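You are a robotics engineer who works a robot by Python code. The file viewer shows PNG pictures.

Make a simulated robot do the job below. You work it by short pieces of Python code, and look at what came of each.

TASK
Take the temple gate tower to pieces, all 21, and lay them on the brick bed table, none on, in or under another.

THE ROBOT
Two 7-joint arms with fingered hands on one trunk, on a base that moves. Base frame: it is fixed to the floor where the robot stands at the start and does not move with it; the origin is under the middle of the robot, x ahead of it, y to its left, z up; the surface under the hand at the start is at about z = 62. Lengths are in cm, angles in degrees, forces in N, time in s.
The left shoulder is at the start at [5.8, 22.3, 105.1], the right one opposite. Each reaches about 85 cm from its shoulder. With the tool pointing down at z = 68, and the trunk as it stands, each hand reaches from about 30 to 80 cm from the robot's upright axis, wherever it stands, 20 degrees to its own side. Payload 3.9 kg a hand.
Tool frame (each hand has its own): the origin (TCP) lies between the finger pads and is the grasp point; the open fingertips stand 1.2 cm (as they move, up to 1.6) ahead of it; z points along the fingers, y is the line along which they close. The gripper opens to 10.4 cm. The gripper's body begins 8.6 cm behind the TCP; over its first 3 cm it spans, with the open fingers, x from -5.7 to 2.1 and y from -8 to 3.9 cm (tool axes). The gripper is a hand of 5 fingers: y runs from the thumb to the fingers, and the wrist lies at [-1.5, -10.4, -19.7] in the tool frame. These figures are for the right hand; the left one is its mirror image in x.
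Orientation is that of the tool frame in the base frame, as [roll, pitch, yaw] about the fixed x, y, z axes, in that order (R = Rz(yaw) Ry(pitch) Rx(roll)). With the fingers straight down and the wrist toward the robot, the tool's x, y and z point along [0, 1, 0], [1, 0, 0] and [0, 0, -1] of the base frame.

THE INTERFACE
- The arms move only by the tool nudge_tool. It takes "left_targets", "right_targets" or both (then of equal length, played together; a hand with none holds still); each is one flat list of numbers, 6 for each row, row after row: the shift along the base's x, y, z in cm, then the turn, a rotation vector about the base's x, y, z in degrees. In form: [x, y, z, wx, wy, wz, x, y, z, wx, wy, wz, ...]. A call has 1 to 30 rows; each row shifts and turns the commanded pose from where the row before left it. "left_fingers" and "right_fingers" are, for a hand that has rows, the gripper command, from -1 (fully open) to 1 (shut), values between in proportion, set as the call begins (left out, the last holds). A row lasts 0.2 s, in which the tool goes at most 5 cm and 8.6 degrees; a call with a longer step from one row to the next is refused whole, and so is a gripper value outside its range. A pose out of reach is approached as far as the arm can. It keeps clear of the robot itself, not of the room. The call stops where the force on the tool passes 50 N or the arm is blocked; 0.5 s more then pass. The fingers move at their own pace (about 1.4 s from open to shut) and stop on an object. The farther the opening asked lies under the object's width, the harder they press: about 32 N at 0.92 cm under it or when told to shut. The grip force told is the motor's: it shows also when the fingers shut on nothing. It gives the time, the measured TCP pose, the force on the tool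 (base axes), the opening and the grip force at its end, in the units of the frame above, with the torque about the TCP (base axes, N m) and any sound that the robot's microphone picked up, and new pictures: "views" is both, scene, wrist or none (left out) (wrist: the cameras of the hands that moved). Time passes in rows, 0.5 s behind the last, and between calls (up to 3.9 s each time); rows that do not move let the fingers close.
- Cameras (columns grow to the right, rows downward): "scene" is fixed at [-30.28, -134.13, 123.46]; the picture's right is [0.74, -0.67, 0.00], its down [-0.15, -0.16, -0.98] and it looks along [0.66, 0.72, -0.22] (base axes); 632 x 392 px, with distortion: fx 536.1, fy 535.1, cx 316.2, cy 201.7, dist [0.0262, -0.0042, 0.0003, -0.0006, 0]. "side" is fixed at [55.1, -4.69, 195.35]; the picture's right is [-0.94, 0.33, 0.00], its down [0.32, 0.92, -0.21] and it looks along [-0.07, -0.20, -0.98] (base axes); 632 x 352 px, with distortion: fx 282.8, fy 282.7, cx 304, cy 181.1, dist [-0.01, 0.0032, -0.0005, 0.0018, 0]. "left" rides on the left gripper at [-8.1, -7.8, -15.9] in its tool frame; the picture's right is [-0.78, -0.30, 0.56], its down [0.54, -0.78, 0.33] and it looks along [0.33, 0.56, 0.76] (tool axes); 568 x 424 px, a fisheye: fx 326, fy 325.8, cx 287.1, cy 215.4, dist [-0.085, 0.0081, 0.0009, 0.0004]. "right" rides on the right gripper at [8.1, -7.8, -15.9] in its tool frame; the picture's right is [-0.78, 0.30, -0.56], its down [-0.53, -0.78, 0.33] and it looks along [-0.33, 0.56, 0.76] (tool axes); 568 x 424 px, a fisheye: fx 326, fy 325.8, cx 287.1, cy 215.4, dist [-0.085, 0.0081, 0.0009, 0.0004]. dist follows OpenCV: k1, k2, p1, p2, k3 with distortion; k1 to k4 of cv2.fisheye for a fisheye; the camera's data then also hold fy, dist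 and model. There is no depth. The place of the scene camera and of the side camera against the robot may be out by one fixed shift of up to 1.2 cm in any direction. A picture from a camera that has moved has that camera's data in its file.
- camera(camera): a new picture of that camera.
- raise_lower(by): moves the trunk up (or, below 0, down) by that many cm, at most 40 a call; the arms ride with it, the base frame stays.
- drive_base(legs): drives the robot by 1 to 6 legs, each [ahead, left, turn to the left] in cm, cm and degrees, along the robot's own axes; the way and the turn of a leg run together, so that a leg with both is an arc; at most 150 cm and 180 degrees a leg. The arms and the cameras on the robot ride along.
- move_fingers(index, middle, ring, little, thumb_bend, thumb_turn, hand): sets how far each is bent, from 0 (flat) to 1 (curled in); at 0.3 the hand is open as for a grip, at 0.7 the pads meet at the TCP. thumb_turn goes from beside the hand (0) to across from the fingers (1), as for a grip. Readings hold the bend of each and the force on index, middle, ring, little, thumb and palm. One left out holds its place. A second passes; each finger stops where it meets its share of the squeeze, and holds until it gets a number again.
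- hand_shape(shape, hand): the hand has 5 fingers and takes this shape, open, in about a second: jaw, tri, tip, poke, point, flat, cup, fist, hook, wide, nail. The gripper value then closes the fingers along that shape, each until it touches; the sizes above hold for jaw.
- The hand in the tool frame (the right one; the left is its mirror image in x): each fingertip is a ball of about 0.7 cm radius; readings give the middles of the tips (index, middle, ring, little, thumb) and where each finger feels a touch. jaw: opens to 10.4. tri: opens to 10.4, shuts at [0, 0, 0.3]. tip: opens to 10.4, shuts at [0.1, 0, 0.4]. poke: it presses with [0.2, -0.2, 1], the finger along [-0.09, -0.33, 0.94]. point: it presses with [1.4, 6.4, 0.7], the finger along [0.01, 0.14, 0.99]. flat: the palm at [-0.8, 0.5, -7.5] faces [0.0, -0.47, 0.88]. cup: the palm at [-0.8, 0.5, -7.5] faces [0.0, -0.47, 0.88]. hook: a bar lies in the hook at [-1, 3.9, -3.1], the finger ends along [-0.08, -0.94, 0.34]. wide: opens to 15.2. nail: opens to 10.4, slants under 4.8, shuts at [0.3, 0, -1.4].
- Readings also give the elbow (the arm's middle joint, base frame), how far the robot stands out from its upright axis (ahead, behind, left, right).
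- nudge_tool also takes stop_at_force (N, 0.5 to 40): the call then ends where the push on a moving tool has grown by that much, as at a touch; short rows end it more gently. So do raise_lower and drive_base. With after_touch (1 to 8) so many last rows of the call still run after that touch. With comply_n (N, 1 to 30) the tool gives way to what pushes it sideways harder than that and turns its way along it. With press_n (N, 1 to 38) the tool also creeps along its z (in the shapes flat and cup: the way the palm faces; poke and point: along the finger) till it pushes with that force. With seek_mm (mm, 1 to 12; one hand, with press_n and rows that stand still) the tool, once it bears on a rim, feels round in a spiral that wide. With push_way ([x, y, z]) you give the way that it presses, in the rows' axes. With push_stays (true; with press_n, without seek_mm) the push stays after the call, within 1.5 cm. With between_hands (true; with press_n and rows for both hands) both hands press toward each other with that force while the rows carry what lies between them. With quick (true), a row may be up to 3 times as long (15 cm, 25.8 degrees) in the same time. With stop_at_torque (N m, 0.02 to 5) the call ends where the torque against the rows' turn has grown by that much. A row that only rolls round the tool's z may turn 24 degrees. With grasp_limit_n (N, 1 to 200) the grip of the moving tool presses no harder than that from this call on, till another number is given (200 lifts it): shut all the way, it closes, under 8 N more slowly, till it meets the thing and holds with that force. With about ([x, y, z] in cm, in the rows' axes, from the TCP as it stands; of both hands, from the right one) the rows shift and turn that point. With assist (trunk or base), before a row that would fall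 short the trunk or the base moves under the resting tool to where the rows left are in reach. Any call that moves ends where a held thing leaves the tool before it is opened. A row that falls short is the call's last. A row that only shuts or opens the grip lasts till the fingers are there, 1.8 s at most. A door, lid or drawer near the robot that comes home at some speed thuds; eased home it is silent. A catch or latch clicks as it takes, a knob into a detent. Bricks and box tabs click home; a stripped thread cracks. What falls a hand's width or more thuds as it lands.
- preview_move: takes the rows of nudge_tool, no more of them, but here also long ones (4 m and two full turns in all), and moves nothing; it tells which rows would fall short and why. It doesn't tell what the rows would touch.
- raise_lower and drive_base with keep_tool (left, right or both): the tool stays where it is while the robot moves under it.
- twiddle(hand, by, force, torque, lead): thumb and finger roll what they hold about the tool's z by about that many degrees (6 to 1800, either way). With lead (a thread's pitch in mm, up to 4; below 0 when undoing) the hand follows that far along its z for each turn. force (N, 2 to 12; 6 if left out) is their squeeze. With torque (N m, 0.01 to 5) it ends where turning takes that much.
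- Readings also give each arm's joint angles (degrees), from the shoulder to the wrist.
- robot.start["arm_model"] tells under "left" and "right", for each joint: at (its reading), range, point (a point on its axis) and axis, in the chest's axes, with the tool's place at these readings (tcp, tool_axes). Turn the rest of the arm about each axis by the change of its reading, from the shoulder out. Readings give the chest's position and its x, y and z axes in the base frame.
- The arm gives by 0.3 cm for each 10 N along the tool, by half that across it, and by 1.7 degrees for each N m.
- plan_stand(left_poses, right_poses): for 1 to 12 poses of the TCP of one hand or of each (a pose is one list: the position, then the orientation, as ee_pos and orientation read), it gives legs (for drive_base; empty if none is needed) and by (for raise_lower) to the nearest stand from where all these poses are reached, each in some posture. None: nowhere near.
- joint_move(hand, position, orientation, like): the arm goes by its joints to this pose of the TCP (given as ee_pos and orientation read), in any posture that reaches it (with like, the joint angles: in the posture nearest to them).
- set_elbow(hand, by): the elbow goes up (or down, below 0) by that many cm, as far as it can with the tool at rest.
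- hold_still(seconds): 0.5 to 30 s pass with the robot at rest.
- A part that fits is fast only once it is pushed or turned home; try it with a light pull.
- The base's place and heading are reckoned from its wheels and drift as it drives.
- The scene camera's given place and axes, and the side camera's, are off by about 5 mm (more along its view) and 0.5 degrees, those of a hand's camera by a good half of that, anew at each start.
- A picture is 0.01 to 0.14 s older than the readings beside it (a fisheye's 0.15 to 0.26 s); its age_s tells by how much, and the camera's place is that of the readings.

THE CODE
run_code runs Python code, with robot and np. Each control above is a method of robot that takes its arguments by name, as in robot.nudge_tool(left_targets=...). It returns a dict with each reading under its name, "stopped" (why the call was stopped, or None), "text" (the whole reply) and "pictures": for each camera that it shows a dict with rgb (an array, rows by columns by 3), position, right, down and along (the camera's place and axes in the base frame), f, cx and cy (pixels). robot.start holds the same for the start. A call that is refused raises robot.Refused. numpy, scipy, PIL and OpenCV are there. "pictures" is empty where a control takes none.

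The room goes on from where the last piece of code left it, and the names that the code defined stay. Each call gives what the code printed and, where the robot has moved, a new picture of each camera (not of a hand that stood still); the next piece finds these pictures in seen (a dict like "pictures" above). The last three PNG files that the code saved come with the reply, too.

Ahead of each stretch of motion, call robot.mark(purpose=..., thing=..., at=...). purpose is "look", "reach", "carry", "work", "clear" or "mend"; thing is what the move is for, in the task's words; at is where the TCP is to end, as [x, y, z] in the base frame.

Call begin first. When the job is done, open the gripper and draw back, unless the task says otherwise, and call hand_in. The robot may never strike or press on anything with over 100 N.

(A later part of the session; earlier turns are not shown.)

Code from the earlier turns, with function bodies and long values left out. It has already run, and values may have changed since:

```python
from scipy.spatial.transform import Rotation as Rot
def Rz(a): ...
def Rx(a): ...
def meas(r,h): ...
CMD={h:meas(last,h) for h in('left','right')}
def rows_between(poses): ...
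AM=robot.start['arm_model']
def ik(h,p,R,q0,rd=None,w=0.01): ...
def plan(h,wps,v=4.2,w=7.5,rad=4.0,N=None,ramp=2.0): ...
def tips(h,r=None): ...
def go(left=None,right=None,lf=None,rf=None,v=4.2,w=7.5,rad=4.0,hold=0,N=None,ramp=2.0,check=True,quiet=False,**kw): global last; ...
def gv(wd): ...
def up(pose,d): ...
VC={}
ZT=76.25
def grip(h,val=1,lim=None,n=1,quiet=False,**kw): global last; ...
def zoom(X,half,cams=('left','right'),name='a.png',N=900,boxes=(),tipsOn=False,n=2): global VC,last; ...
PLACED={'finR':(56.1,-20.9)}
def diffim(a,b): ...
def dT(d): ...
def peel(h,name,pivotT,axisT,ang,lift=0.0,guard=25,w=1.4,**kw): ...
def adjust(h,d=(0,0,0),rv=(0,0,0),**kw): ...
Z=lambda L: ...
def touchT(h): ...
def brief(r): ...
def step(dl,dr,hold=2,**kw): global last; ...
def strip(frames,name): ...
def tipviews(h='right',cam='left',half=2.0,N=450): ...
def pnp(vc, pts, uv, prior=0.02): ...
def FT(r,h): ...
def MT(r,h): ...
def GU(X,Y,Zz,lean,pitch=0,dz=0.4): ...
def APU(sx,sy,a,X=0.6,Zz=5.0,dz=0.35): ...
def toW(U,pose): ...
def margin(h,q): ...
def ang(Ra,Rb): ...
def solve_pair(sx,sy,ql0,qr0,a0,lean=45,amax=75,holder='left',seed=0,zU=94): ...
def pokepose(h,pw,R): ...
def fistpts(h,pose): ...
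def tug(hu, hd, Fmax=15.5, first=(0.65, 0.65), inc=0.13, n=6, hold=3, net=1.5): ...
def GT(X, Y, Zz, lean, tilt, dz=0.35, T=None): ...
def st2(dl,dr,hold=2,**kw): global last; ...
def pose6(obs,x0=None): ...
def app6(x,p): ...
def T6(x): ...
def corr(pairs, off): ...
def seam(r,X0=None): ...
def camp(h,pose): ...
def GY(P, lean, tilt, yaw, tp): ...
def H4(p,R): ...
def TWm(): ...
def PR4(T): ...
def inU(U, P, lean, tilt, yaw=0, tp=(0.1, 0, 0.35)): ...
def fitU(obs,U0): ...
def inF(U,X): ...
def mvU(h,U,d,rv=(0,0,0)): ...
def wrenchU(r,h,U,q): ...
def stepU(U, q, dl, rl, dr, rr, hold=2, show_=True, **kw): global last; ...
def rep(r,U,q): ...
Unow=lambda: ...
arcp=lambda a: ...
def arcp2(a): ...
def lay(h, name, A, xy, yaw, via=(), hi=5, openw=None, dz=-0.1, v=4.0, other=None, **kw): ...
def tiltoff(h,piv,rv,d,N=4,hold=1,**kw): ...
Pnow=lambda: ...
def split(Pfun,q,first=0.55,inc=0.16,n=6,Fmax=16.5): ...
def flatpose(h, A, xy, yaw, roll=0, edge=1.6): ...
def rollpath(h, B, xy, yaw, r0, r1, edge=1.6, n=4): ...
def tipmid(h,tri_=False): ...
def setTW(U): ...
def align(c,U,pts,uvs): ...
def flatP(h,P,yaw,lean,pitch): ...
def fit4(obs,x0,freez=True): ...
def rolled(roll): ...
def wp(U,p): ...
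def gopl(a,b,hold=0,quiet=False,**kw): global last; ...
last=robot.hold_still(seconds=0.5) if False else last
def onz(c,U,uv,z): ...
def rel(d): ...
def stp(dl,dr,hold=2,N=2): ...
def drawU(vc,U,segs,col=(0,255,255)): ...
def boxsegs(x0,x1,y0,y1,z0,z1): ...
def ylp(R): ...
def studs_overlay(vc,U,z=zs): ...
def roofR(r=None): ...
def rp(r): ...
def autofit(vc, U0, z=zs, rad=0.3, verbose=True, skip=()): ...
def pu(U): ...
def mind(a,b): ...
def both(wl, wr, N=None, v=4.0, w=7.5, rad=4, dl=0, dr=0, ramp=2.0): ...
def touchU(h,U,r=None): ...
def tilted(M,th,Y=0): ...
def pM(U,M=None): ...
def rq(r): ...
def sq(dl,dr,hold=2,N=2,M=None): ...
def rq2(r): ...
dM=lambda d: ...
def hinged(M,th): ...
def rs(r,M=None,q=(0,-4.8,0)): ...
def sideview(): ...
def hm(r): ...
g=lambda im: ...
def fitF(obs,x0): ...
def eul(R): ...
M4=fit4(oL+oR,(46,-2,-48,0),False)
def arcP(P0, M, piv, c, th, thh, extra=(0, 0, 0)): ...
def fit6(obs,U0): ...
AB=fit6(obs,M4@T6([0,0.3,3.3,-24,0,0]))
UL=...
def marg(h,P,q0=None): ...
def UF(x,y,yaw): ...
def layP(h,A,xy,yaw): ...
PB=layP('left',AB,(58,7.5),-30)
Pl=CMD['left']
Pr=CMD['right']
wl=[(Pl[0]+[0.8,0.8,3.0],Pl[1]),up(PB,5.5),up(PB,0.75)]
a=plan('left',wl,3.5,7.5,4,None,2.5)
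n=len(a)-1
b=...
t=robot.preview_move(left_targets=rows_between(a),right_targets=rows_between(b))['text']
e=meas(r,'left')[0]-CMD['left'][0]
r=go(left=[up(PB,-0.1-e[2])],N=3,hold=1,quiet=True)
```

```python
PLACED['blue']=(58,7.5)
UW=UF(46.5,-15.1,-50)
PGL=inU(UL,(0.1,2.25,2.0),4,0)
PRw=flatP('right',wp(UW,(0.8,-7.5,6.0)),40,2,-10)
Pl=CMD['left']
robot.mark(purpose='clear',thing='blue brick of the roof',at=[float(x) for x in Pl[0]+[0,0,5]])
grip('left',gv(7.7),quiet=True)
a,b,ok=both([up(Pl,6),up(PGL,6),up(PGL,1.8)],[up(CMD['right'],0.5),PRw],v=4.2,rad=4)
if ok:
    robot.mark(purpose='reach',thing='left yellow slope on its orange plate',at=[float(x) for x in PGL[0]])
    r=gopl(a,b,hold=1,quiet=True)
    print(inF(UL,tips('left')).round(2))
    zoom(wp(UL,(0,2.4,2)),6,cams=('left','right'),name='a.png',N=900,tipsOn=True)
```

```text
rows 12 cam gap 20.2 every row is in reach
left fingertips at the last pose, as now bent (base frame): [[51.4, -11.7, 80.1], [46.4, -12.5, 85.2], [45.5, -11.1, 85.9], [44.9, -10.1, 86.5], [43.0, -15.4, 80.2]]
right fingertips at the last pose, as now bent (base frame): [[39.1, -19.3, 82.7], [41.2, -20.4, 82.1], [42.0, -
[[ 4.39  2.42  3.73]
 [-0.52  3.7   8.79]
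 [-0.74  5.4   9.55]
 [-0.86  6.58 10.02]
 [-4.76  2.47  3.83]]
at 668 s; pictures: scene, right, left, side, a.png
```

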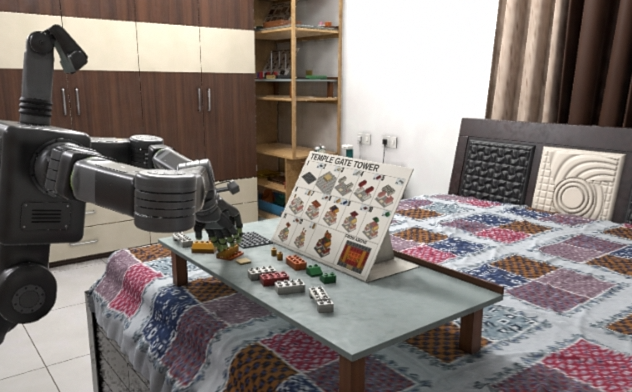

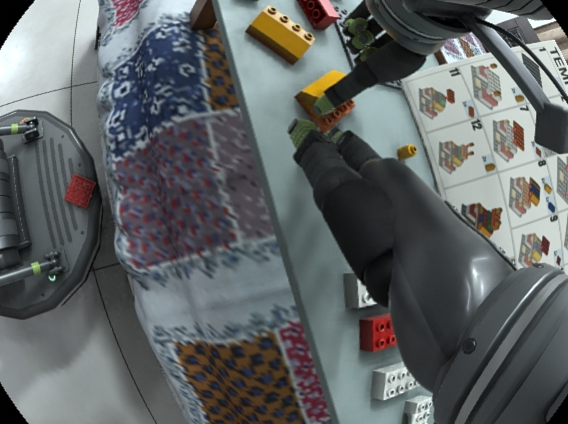

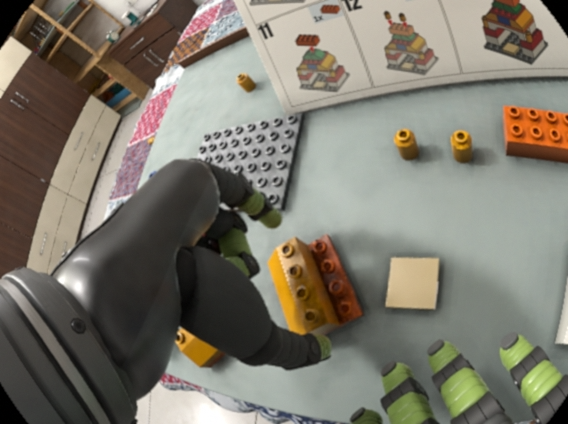

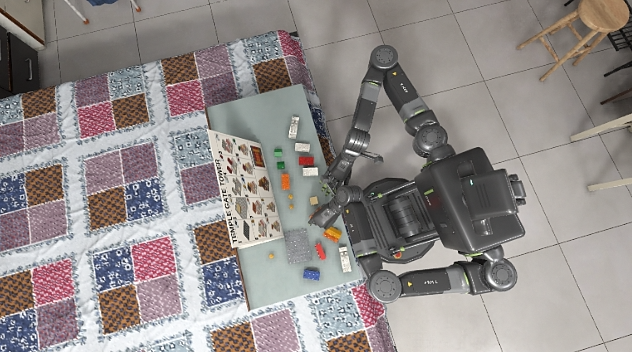

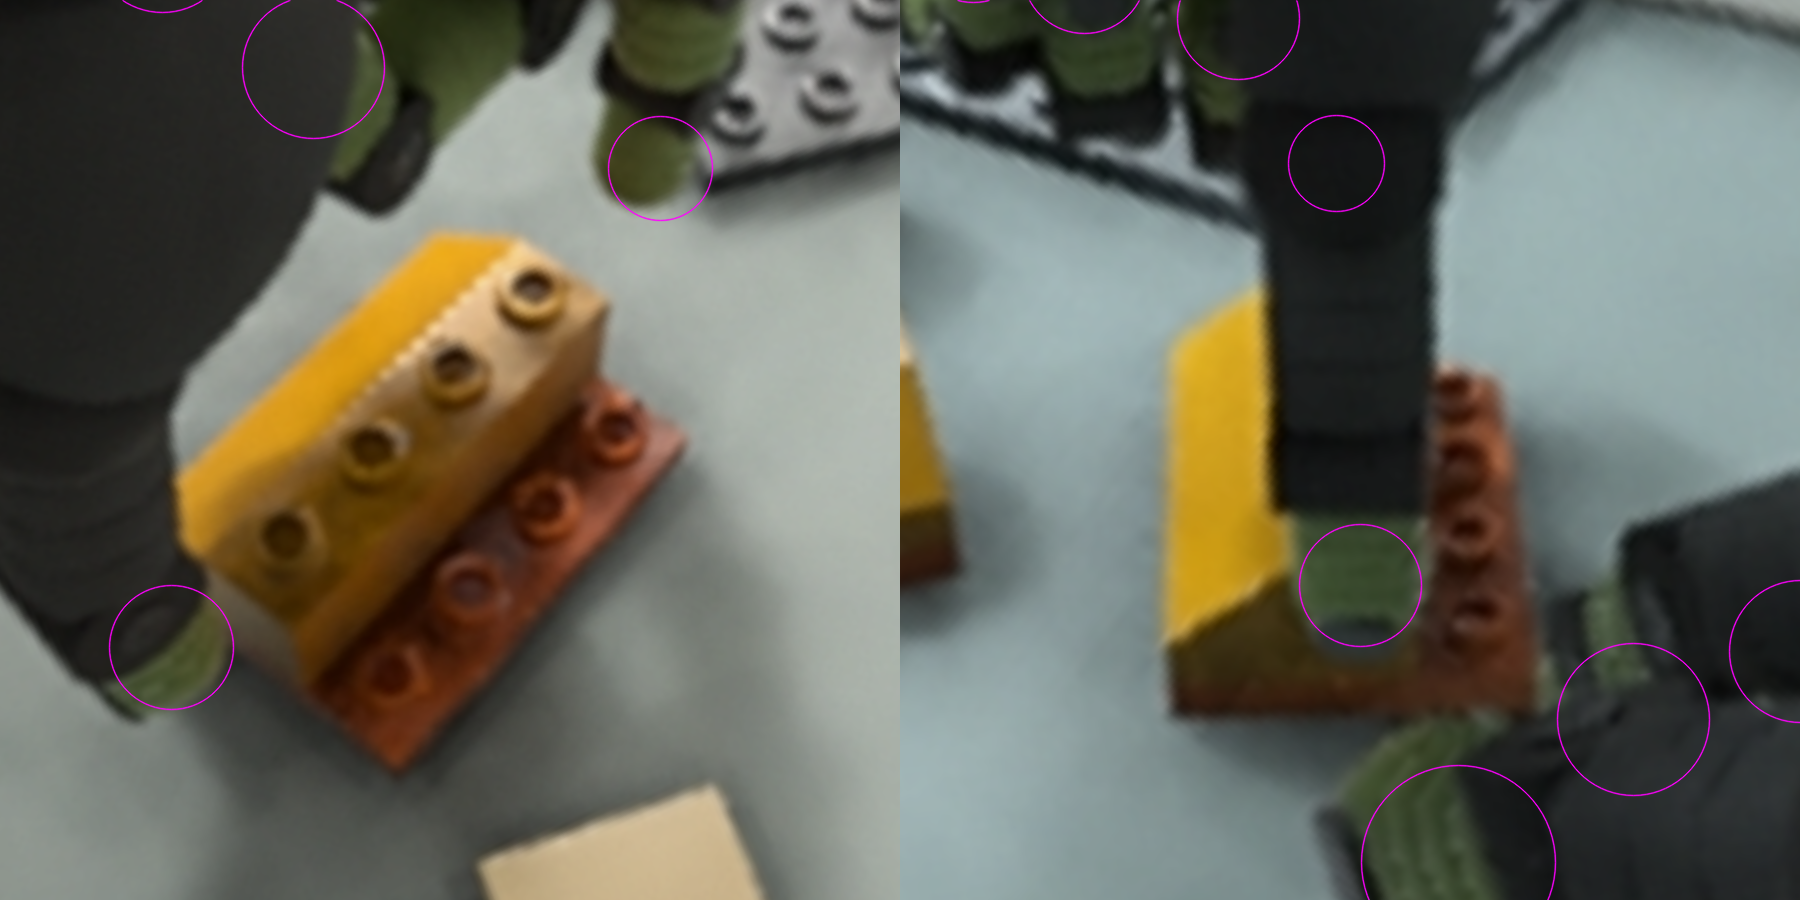

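```python
vl,vr=VC['left'],VC['right']
oL=[(vl,(2.4,2.4,2.99),(533,289)),(vl,(0.8,2.4,2.99),(455,367)),(vl,(-0.8,2.4,2.99),(372,449)),(vl,(-2.4,2.4,2.99),(287,537)),(vl,(3.2,1.6,2.56),(610,301)),(vl,(-3.2,1.6,2.56),(293,630)),(vl,(3.2,0,0.64),(686,436)),(vl,(-3.2,0,0),(399,776)),(vl,(2.4,.8,1.07),(615,425)),(vl,(.8,.8,1.07),(545,503)),(vl,(-.8,.8,1.07),(470,585))]
oR=[(vr,(-3.2,4.8,0),(272,716)),(vr,(-3.2,0,0),(638,714)),(vr,(-3.2,4.8,1.05),(265,648)),(vr,(-2.4,.8,1.07),(573,610)),(vr,(-.8,.8,1.07),(570,527)),(vr,(2.4,.8,1.07),(556,386))]
A=fit4(oL,(48.2,-15.6,24,0),False); B=fit4(oR,(48.2,-15.6,24,0),False); C=fit4(oL+oR,(48.2,-15.6,24,0),True); D=fit4(oL,(48.2,-15.6,24,0),True)
for U in(A,B,C): print(inF(U,tips('left'))[[0,4]].round(2).tolist())
```

```text
fit [ 47.85 -15.31  24.13   0.  ] rms 1.9
  fit [ 48.39 -15.53  22.35   0.  ] rms 3.1
  fit [ 47.72 -15.65  24.24   0.64] rms 6.9
  fit [ 47.88 -15.26  24.08  -0.11] rms 1.7
[[4.61, 2.0, 3.73], [-4.54, 2.09, 3.83]]
[[4.13, 2.55, 3.73], [-5.01, 2.35, 3.83]]
[[4.88, 2.24, 3.09], [-4.27, 2.35, 3.19]]
at 668 s; pictures: none, as the robot has not moved
```

```python
UL=UF(48.03,-15.39,24.0)
P=(CMD['left'][0]+UL[:3,:3]@np.array([0.15,0.03,-1.75]),CMD['left'][1])
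r=go(left=[P],N=4,quiet=True)
r=grip('left',1,lim=9,n=2,quiet=True)
print(r['left_wrist_force'],r['left_finger forces'],r['left_grip_width'],inF(UL,tips('left'))[[0,4]].round(2).tolist(),touchU('left',UL))
zoom(wp(UL,(0,2.4,2)),6,cams=('left','right'),name='a.png',N=900,tipsOn=True)
```

```text
[-0.1, 0.4, 0.1] [8.3, 0.1, 0.1, 0.0, 8.4, 0.0] 5.84 [[3.93, 1.91, 2.07], [-3.4, 1.95, 2.17]] [[3.53, 1.96, 2.02], None, None, None, [-2.9, 1.98, 2.2]]
at 671 s; pictures: scene, left, side, a.png
```

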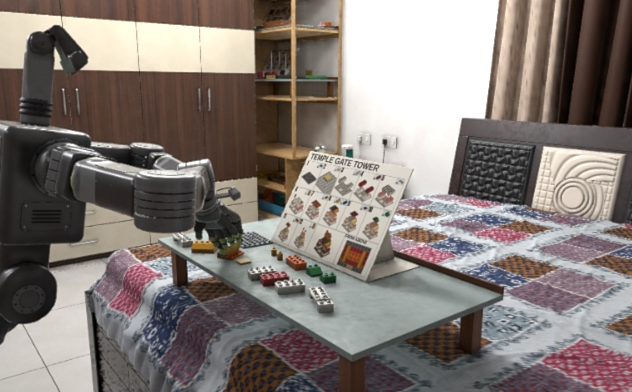

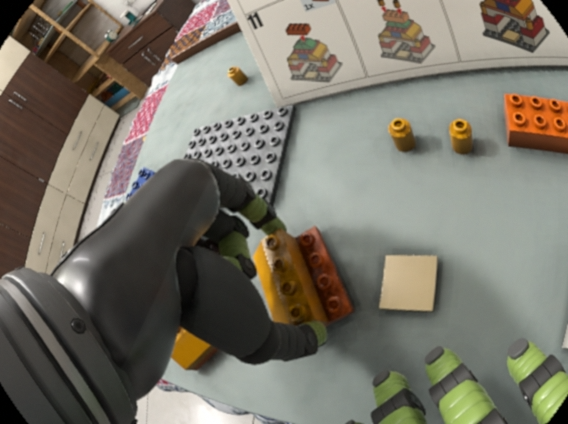

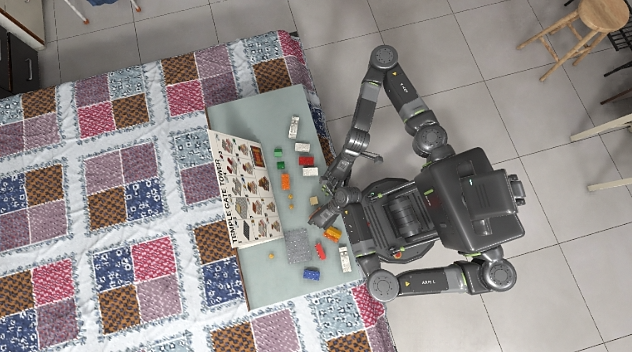

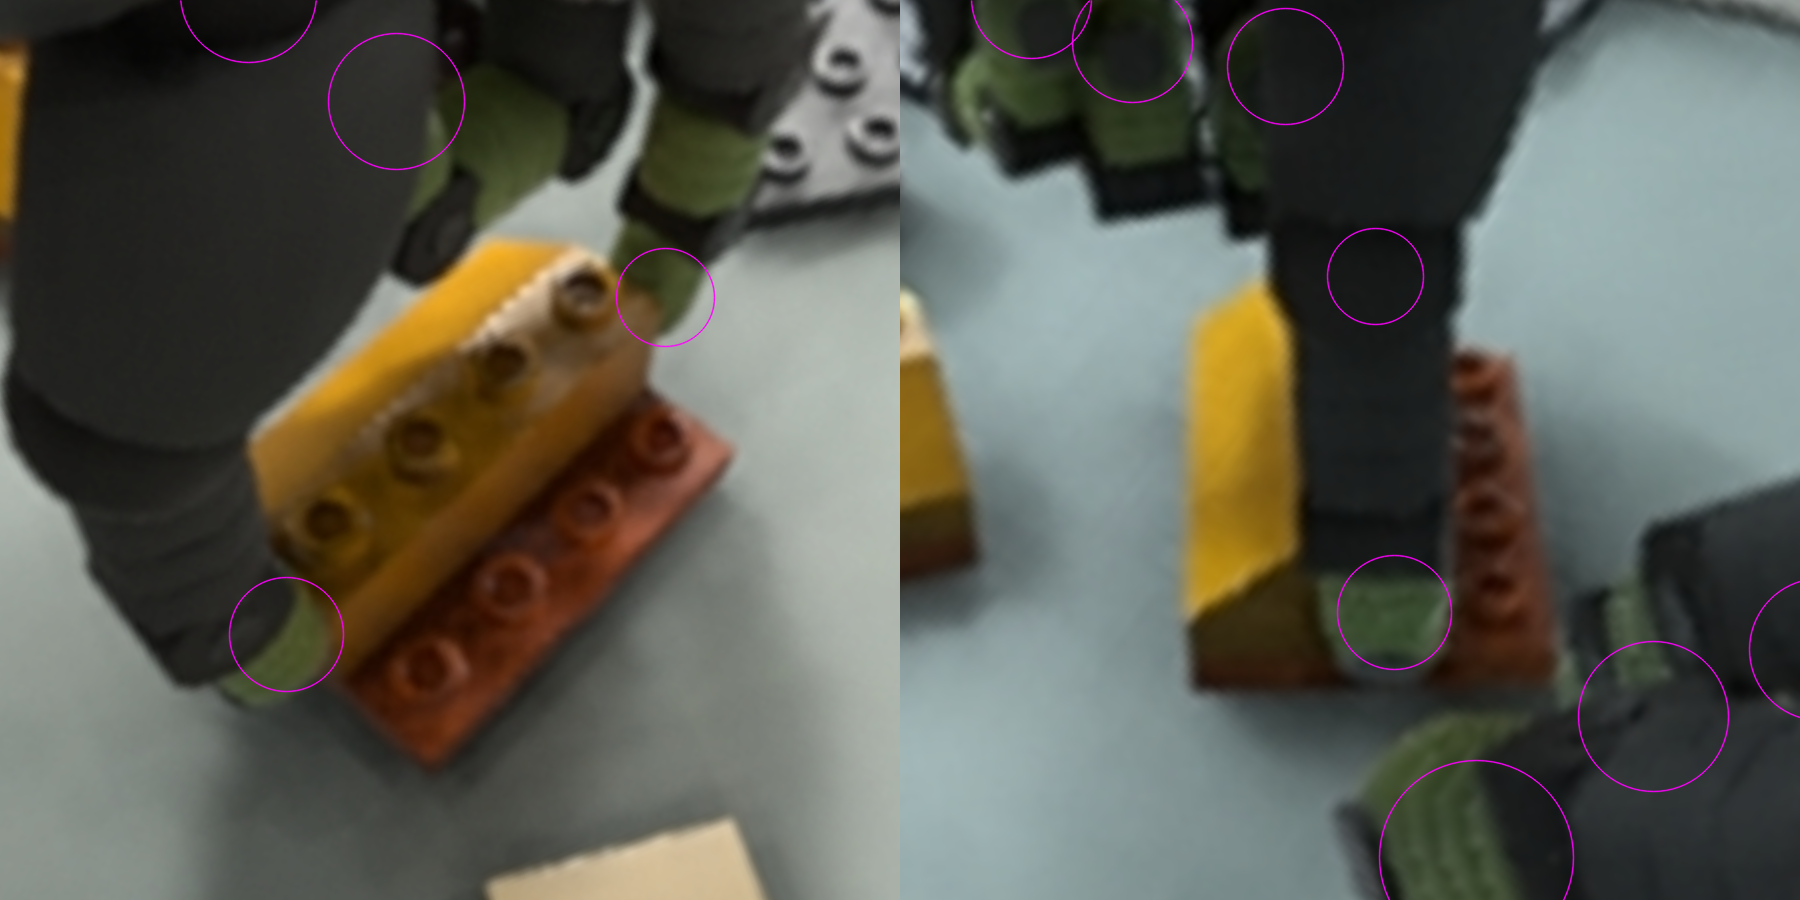

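```python
vl,vr=VC['left'],VC['right']
oL=[(vl,(2.4,2.4,2.99),(583,290)),(vl,(0.8,2.4,2.99),(503,362)),(vl,(-0.8,2.4,2.99),(420,438)),(vl,(-2.4,2.4,2.99),(326,520)),(vl,(3.2,0,0.64),(734,452)),(vl,(-3.2,0,0),(434,774)),(vl,(2.4,.8,1.07),(662,432)),(vl,(.8,.8,1.07),(588,506)),(vl,(-.8,.8,1.07),(512,584)),(vl,(-2.4,.8,1.07),(430,667))]
oR=[(vr,(-3.2,4.8,0),(293,690)),(vr,(-3.2,0,0),(657,688)),(vr,(-3.2,4.8,1.05),(286,622)),(vr,(-2.4,.8,1.07),(592,588)),(vr,(-.8,.8,1.07),(587,506)),(vr,(2.4,.8,1.07),(572,368))]
A=fit4(oL,(48.2,-15.6,24,0),False); B=fit4(oR,(48.2,-15.6,24,0),False)
for U in(A,B): print(inF(U,tips('left'))[[0,4]].round(2).tolist(),touchU('left',U))
```

```text
fit [ 48.28 -15.31  24.84   0.  ] rms 2.1
  fit [ 48.75 -15.38  22.93   0.  ] rms 3.3
[[3.7, 1.88, 2.07], [-3.63, 2.03, 2.17]] [[3.3, 1.93, 2.02], None, None, None, [-3.13, 2.06, 2.2]]
[[3.22, 2.25, 2.07], [-4.11, 2.16, 2.17]] [[2.82, 2.29, 2.02], None, None, None, [-3.61, 2.2, 2.2]]
at 671 s; pictures: none, as the robot has not moved
```

```python
AL=UF(48.40,-15.38,24.3)
PW=layP('left',AL,(46.5,-15.1),-50); print(PW[0],ylp(PW[1]))
Pl=CMD['left']
def slerpP(A,B,s):
    return (A[0]*(1-s)+B[0]*s, Rot.from_rotvec(Rot.from_matrix(B[1]@A[1].T).as_rotvec()*s).as_matrix()@A[1])
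wl=[up(slerpP(Pl,PW,0.05),1.2),up(slerpP(Pl,PW,0.95),1.2),up(PW,0.0)]
PRh=flatP('right',wp(UW,(0.8,0.1,2.7)),40,2,-10)
a,b,ok=both(wl,[flatP('right',wp(UW,(0.8,-1.5,4.2)),40,2,-10),PRh],v=2.5,dr=9,rad=2)
print([(x[0]-[0,0,ZT]).round(1).tolist()+[ylp(x[1])[0]] for x in a])
if ok and mind(a,b)>8.5:
    robot.mark(purpose='carry',thing='left yellow slope on its orange plate',at=[float(x) for x in PW[0]])
    r=gopl(a,b,hold=1,quiet=True); rs(r,UW,(0,4.8,0.64))
    zoom(wp(UW,(0,1.5,1.5)),5.5,cams=('left','right'),name='a.png',N=900,tipsOn=True)
```

```text
[ 48.17 -13.79  78.71] [-50.5   4.2   0.1]
rows 15 cam gap 10.9 every row is in reach
left fingertips at the last pose, as now bent (base frame): [[50.3, -16.4, 78.4], [48.7, -12.6, 84.2], [49.9, -11.2, 84.8], [50.8, -10.5, 85.2], [45.6, -10.8, 78.5]]
right fingertips at the last pose, as now bent (base frame): [[44.9, -14.4, 79.4], [47.0, -15.5, 78.8], [47.8, -
[[47.5, -13.5, 2.4, np.float64(23.9)], [47.6, -13.5, 3.0, np.float64(22.0)], [47.7, -13.5, 3.5, np.float64(16.4)], [47.7, -13.6, 3.5, np.float64(9.0)], [47.7, -13.6, 3.6, np.float64(1.6)], [47.8, -13.6, 3.6, np.float64(-5.9)], [47.9, -13.6, 3.6, np.float64(-13.3)], [47.9, -13.7, 3.6, np.float64(-20.7)], [48.0, -13.7, 3.6, np.float64(-28.2)], [48.0, -13.7, 3.6, np.float64(-35.6)], [48.0, -13.7, 3.5, np.float64(-43.1)], [48.1, -13.8, 3.0, np.float64(-48.6)], [48.2, -13.8, 2.5, np.float64(-50.5)], [48.2, -13.8, 2.5, np.float64(-50.5)], [48.2, -13.8, 2.5, np.float64(-50.5)], [48.2, -13.8, 2.5, np.float64(-50.5)]]
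t 674.2   | L [-0.6  0.7  1.2] [-4.  3.  0.] [8.5, 0.1, 0.0, 0.1, 8.5] | R [-0.3 -0.   0.7] [-11.  -0.  -6.] [0.0, 0.0, 0.0, 0.0, 0.1]
    Ltips [[3.62, 1.96, 2.08], [-0.26, 3.27, 8.2], [-3.83, 1.87, 2.16]] Rtips [[-1.46, -0.7, 3.05], [0.76, 0.21, 2.43], [-4.53, -4.13, 5.83]] Rtouch []
at 674 s; pictures: scene, right, left, side, a.png
```

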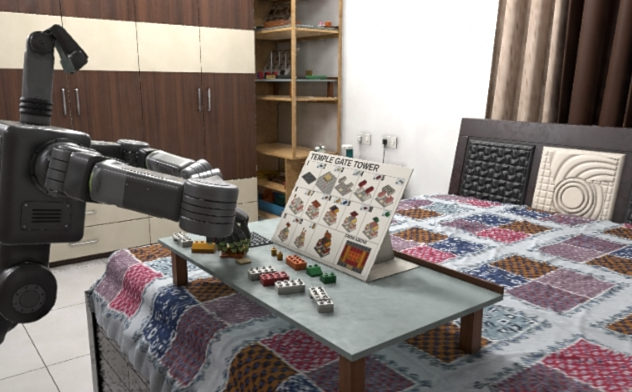

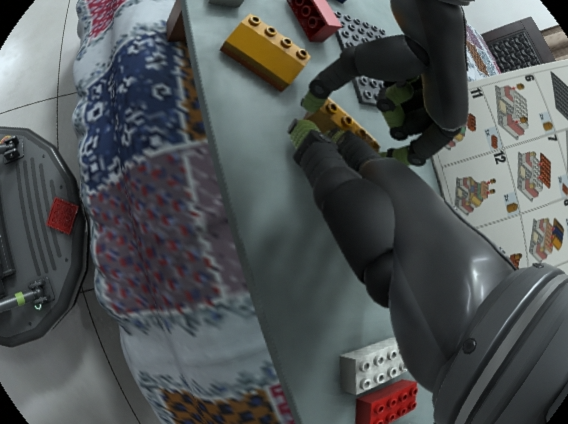

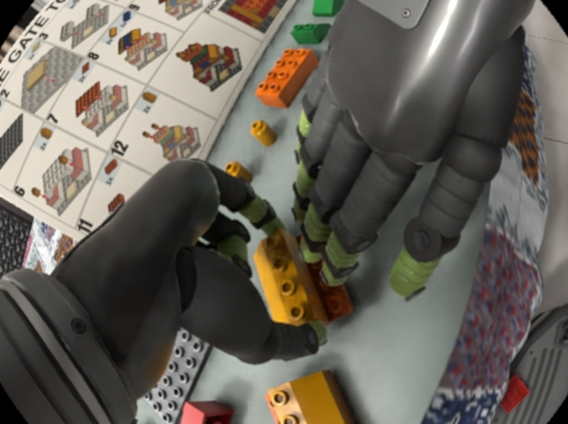

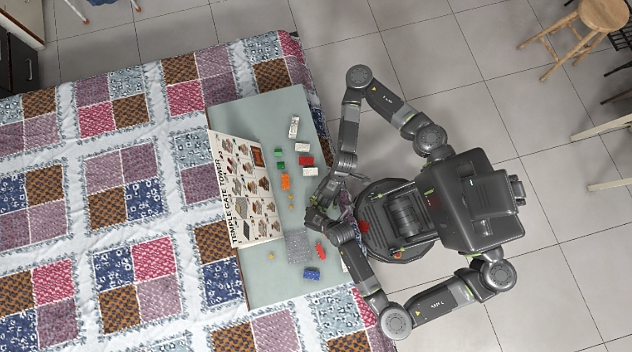

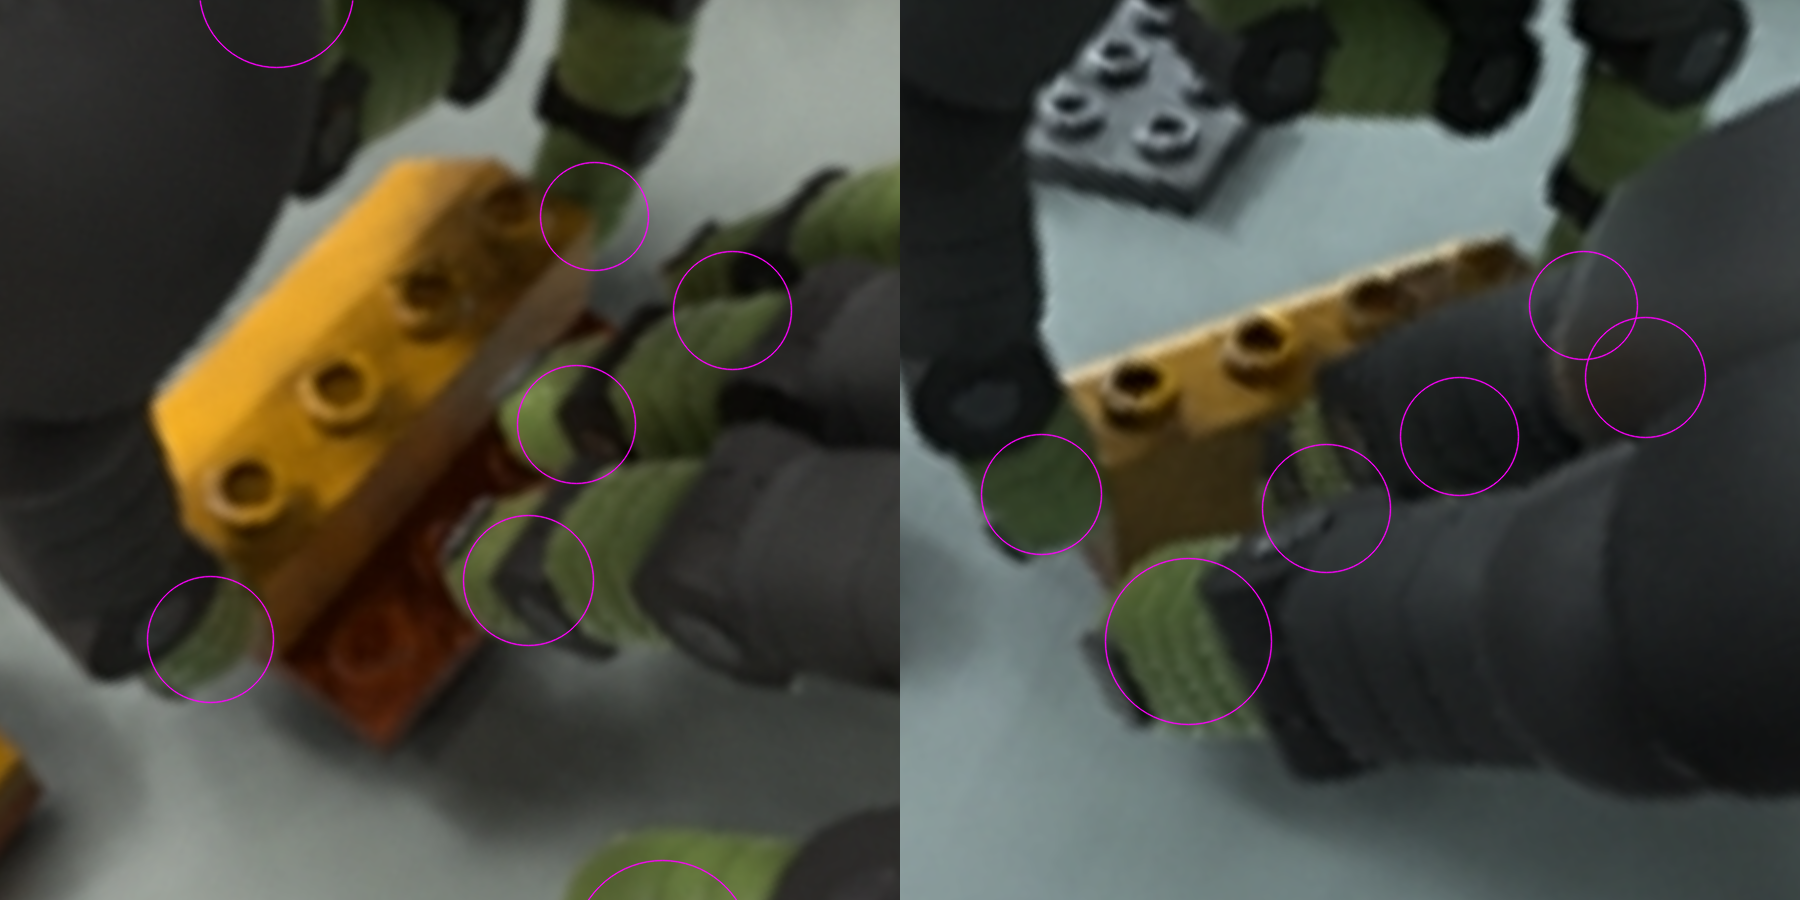

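```python
vl,vr=VC['left'],VC['right']
off=np.array([16,5])
oL=[(vl,p,np.array(uv)+off) for p,uv in[((2.4,2.4,2.99),(510,207)),((0.8,2.4,2.99),(427,290)),((-0.8,2.4,2.99),(339,382)),((-2.4,2.4,2.99),(244,481)),((-3.2,0,0),(384,752)),((-2.4,.8,1.07),(372,638)),((3.2,3.2,2.56),(497,160))]]
oR=[(vr,(-2.4,2.4,2.99),(238,380)),(vr,(-.8,2.4,2.99),(362,335)),(vr,(.8,2.4,2.99),(477,293)),(vr,(2.4,2.4,2.99),(587,256)),(vr,(-3.2,1.6,2.56),(215,463)),(vr,(-3.2,3.2,2.56),(163,385))]
A=fit4(oL,(46.5,-15.1,-50,0),False); B=fit4(oR,(46.5,-15.1,-50,0),False); C=fit4(oL+oR,(46.5,-15.1,-50,0),True)
for U in(A,B,C): print(inF(U,tips('left'))[[0,4]].round(2).tolist(),inF(U,tips('right'))[[0,1,2]].round(2).tolist())
```

```text
fit [ 46.49 -15.26 -49.93   0.  ] rms 3.0
  fit [ 46.59 -15.24 -48.3    0.  ] rms 3.9
  fit [ 46.47 -15.25 -49.49   0.05] rms 4.0
[[3.51, 2.06, 2.08], [-3.94, 1.98, 2.16]] [[-1.58, -0.59, 3.05], [0.65, 0.32, 2.43], [2.69, -0.41, 3.07]]
[[3.51, 1.87, 2.08], [-3.94, 2.01, 2.16]] [[-1.65, -0.63, 3.05], [0.6, 0.21, 2.43], [2.62, -0.57, 3.07]]
[[3.54, 2.04, 2.03], [-3.91, 2.02, 2.11]] [[-1.56, -0.57, 2.99], [0.67, 0.32, 2.37], [2.7, -0.42, 3.01]]
at 674 s; pictures: none, as the robot has not moved
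```

```python
UW=UF(46.52,-15.25,-49.4)
robot.mark(purpose='reach',thing='left orange plate',at=[float(x) for x in CMD['right'][0]+[0,0,-1.3]])
r=go(left=[up(CMD['left'],-0.35)],right=[(CMD['right'][0]+UW[:3,:3]@np.array([0.25,0.22,-1.3]),CMD['right'][1])],N=4,hold=2,quiet=True,check=False,lf=1,grasp_limit_n=3)
rs(r,UW,(0,4.8,0.64)); print(touchU('left',UW))
zoom(wp(UW,(0,1.5,1.5)),5.5,cams=('left','right'),name='a.png',N=900,tipsOn=True)
```

```text
t 675.8   | L [ 0.6  0.6 -3.3] [ 6. -1.  1.] [3.0, 0.1, 0.1, 0.0, 3.5] | R [ 0.3  1.4 -3.6] [17.  4.  2.] [0.1, 3.5, 0.0, 0.0, 0.0]
    Ltips [[3.62, 2.11, 2.03], [-0.33, 3.45, 7.69], [-3.93, 2.23, 2.02]] Rtips [[-1.35, -0.58, 2.04], [0.73, 0.42, 1.69], [-4.45, -4.02, 4.77]] Rtouch [None, [0.75, 0.52, 1.07], None, None]
[[3.07, 2.02, 2.09], None, None, None, [-3.38, 2.21, 2.06]]
at 676 s; pictures: scene, right, side, a.png
```

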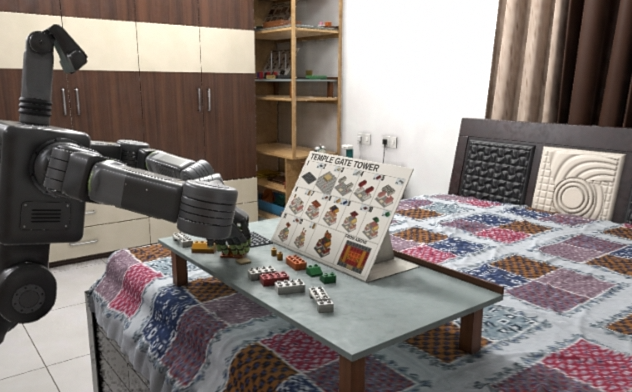

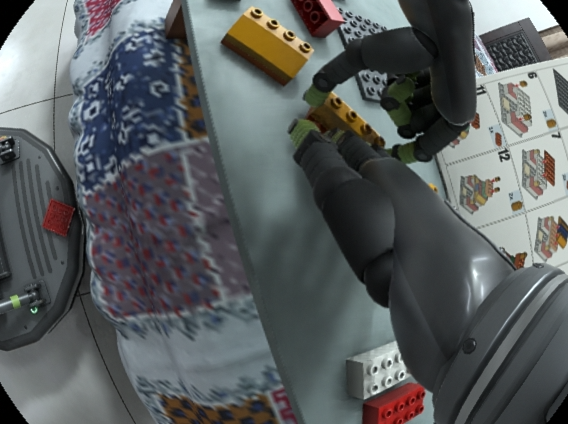

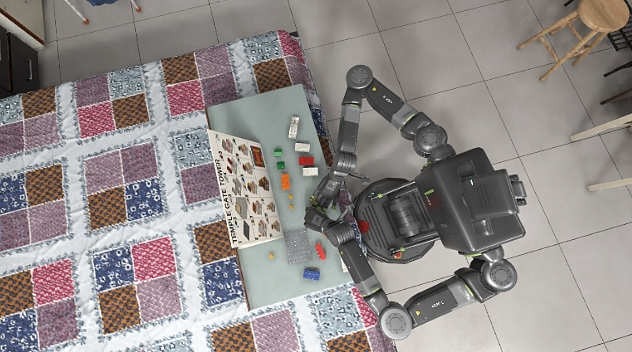

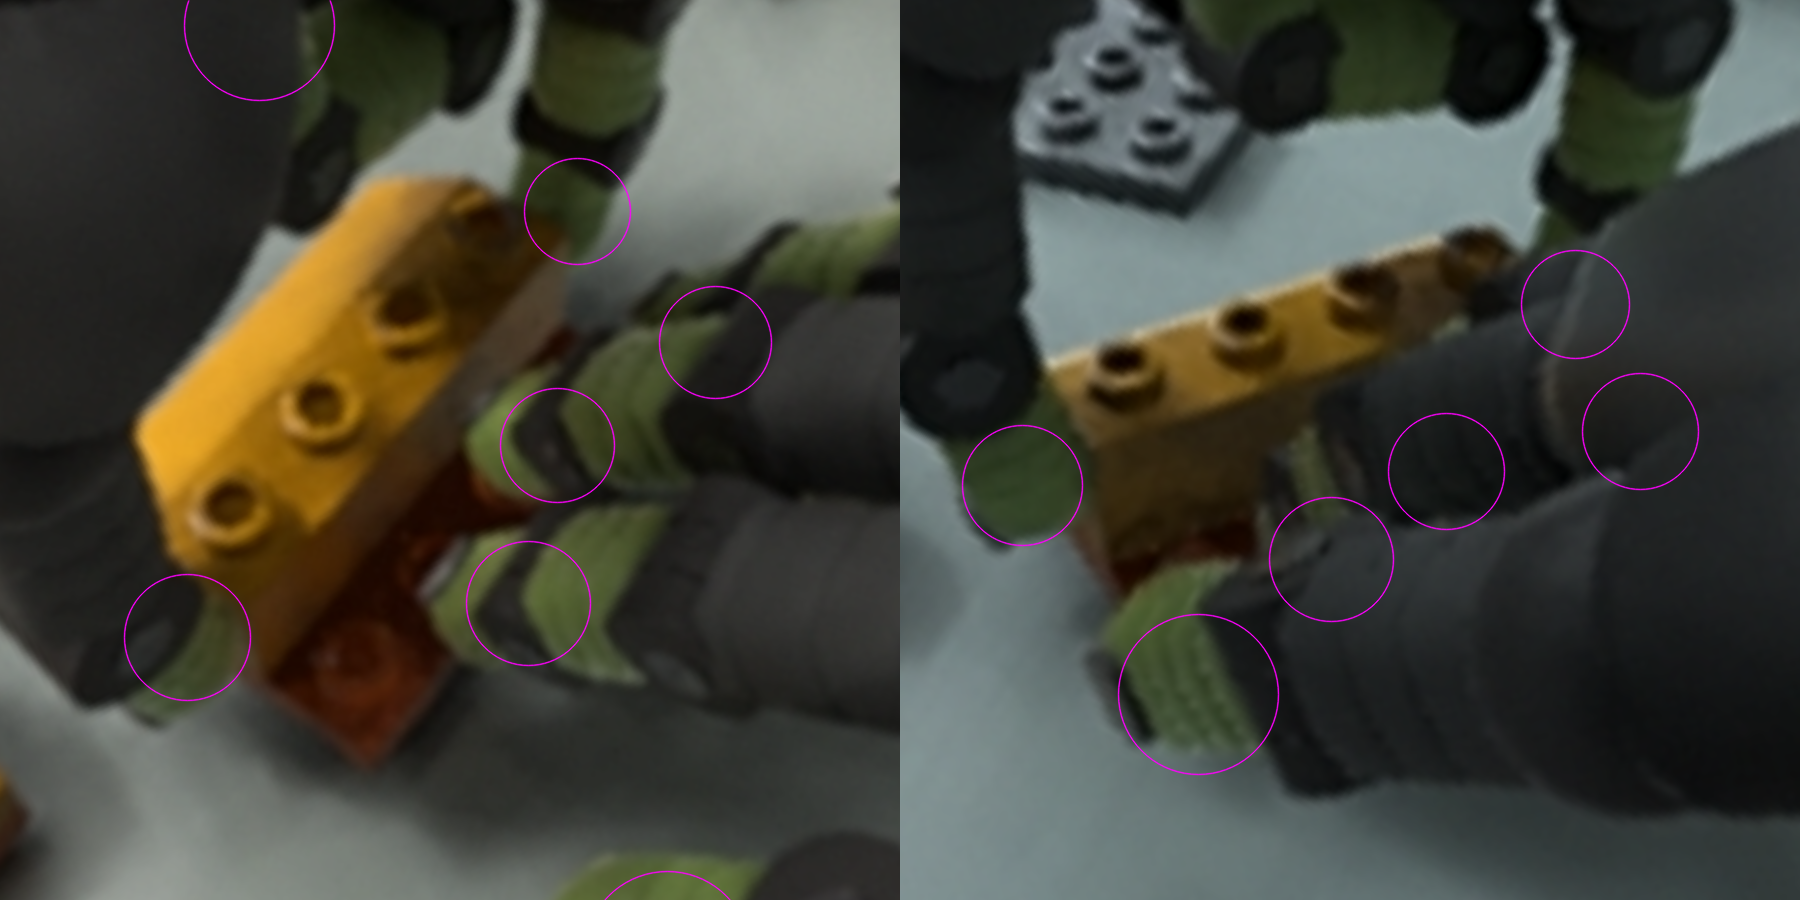

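```python
vl,vr=VC['left'],VC['right']
oL=[(vl,p,np.array(uv)+off) for p,uv in[((2.4,2.4,2.99),(483,217)),((0.8,2.4,2.99),(405,310)),((-0.8,2.4,2.99),(320,405)),((-2.4,2.4,2.99),(228,506)),((-3.2,0,0),(370,772)),((-2.4,.8,1.07),(357,658)),((3.2,3.2,2.56),(470,180))]]
oR=[(vr,(-2.4,2.4,2.99),(225,360)),(vr,(-.8,2.4,2.99),(347,320)),(vr,(.8,2.4,2.99),(464,281)),(vr,(2.4,2.4,2.99),(576,246)),(vr,(-3.2,1.6,2.56),(200,445)),(vr,(-3.2,3.2,2.56),(148,367))]
A=fit4(oL,(46.5,-15.1,-50,0),False); B=fit4(oR,(46.5,-15.1,-50,0),False); C=fit4(oL+oR,(46.5,-15.1,-50,0),True)
for U in(A,B,C): print(inF(U,tips('left'))[[0,4]].round(2).tolist(),inF(U,tips('right'))[[0,1,2]].round(2).tolist(),touchU('right',U)[1])
```

```text
fit [ 46.32 -15.13 -49.19   0.  ] rms 3.1
  fit [ 46.8  -15.14 -48.78   0.  ] rms 2.9
  fit [ 46.26 -15.17 -49.39   0.27] rms 9.1
[[3.86, 2.17, 2.03], [-3.69, 2.32, 2.02]] [[-1.13, -0.5, 2.04], [0.95, 0.49, 1.69], [3.13, -0.35, 2.07]] [0.98, 0.59, 1.07]
[[3.54, 1.79, 2.03], [-4.01, 2.0, 2.02]] [[-1.46, -0.85, 2.04], [0.63, 0.13, 1.69], [2.8, -0.73, 2.07]] [0.65, 0.23, 1.07]
[[3.85, 2.25, 1.77], [-3.7, 2.38, 1.75]] [[-1.13, -0.44, 1.77], [0.95, 0.56, 1.43], [3.13, -0.27, 1.8]] [0.97, 0.66, 0.8]
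at 676 s; pictures: none, as the robot has not moved
```

```python
UW=UF(46.42,-15.15,-49.2)
robot.mark(purpose='work',thing='left yellow slope',at=[float(x) for x in CMD['left'][0]+[0,0,1.0]])
r=go(left=[up(CMD['left'],0.05)],right=[(CMD['right'][0]+UW[:3,:3]@np.array([0.15,-0.65,-1.6]),CMD['right'][1])],N=5,hold=2,quiet=True,check=False,lf=1,grasp_limit_n=23)
rs(r,UW,(0,4.8,0.64)); print(touchU('left',UW))
zoom(wp(UW,(0,1.5,1.5)),5.5,cams=('left','right'),name='a.png',N=900,tipsOn=True)
```

```text
t 677.7   | L [-2.2 -2.4 -2.3] [ 10.  -9. -21.] [23.9, 0.0, 0.0, 0.0, 21.4] | R [  1.5   3.4 -13.6] [47. 13.  6.] [0.1, 14.4, 0.0, 0.0, 0.0]
    Ltips [[3.55, 2.11, 1.98], [-0.14, 3.49, 8.07], [-3.7, 2.29, 1.99]] Rtips [[-1.12, -0.89, 1.54], [0.94, 0.63, 1.64], [-4.23, -4.46, 4.08]] Rtouch [None, [0.91, 0.56, 1.16], None, None]
[[3.15, 2.0, 1.96], None, None, None, [-3.15, 2.25, 1.98]]
at 678 s; pictures: scene, right, left, side, a.png
```

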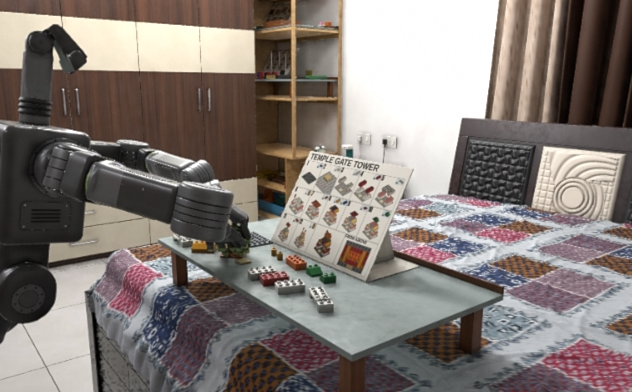

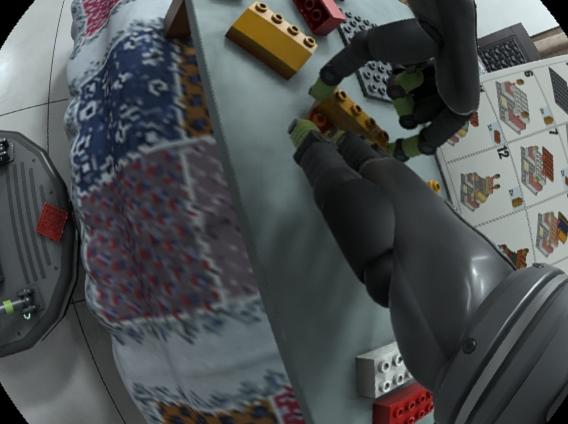

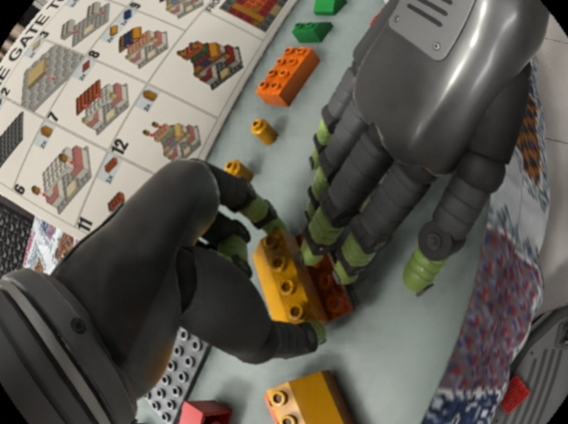

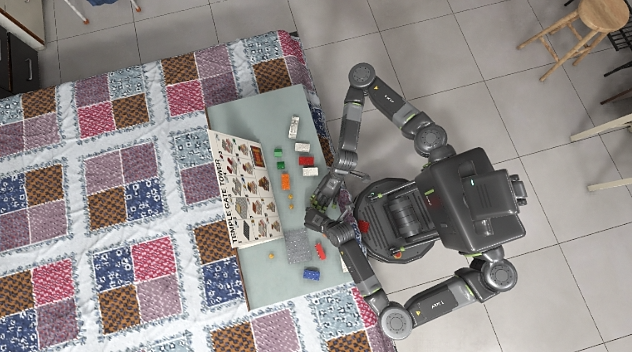

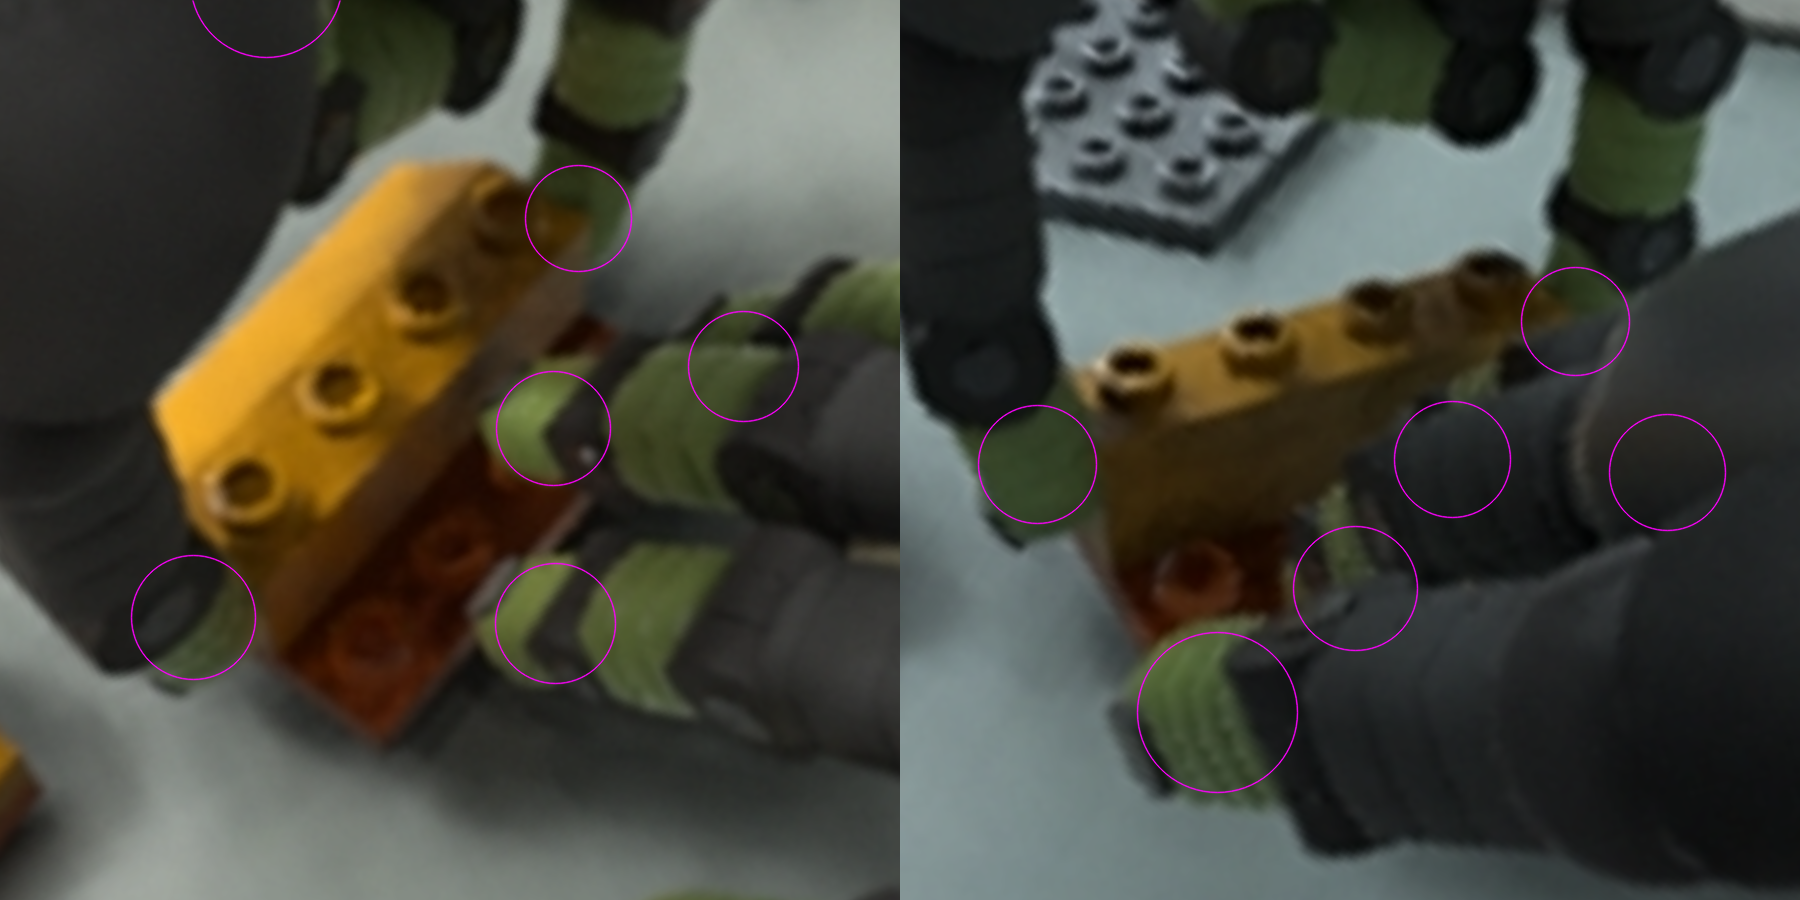

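```python
def seq(h,steps,M):
    # steps: list of (rows, shift in M, turn about M's X through the fingertips)
    P=CMD[h]; out=[P]
    for n,d,th in steps:
        c=P[0]+P[1]@np.array([0,0,0.35])
        for i in range(1,n+1):
            s=i/n; Rw=M[:3,:3]@Rx(th*s)@M[:3,:3].T
            out.append((c+M[:3,:3]@np.array(d,float)*s+Rw@(P[0]-c),Rw@P[1]))
        P=out[-1]
    return out
a=seq('left',[(3,(0.1,0.2,0.05),0),(4,(0,0.85,0.8),-8)],UW)
b=seq('right',[(3,(-0.1,-0.75,-0.85),0),(4,(0,-0.25,-0.1),0)],UW)
r=gopl(a,b,hold=1,quiet=True)
rs(r,UW,(0,4.8,0.64)); print(touchU('left',UW))
zoom(wp(UW,(0,1.5,1.5)),5.5,cams=('left','right'),name='a.png',N=900,tipsOn=True)
```

```text
t 679.9 pop  | L [-3.2  6.4  7.6] [-30.  -1.  -6.] [23.8, 0.1, 0.0, 0.0, 21.1] | R [  0.   -5.3 -17.8] [69. 13.  3.] [0.0, 18.4, 0.0, 0.0, 0.1]
    Ltips [[3.41, 2.54, 2.38], [-0.13, 4.99, 8.24], [-3.83, 2.82, 2.42]] Rtips [[-1.27, -1.4, 1.26], [0.92, 0.04, 1.19], [-4.4, -5.02, 3.7]] Rtouch [None, [0.63, 0.7, 1.25], None, None]
[[3.1, 2.56, 2.37], None, None, None, [-3.26, 2.88, 2.4]]
at 680 s; pictures: scene, right, left, side, a.png
```

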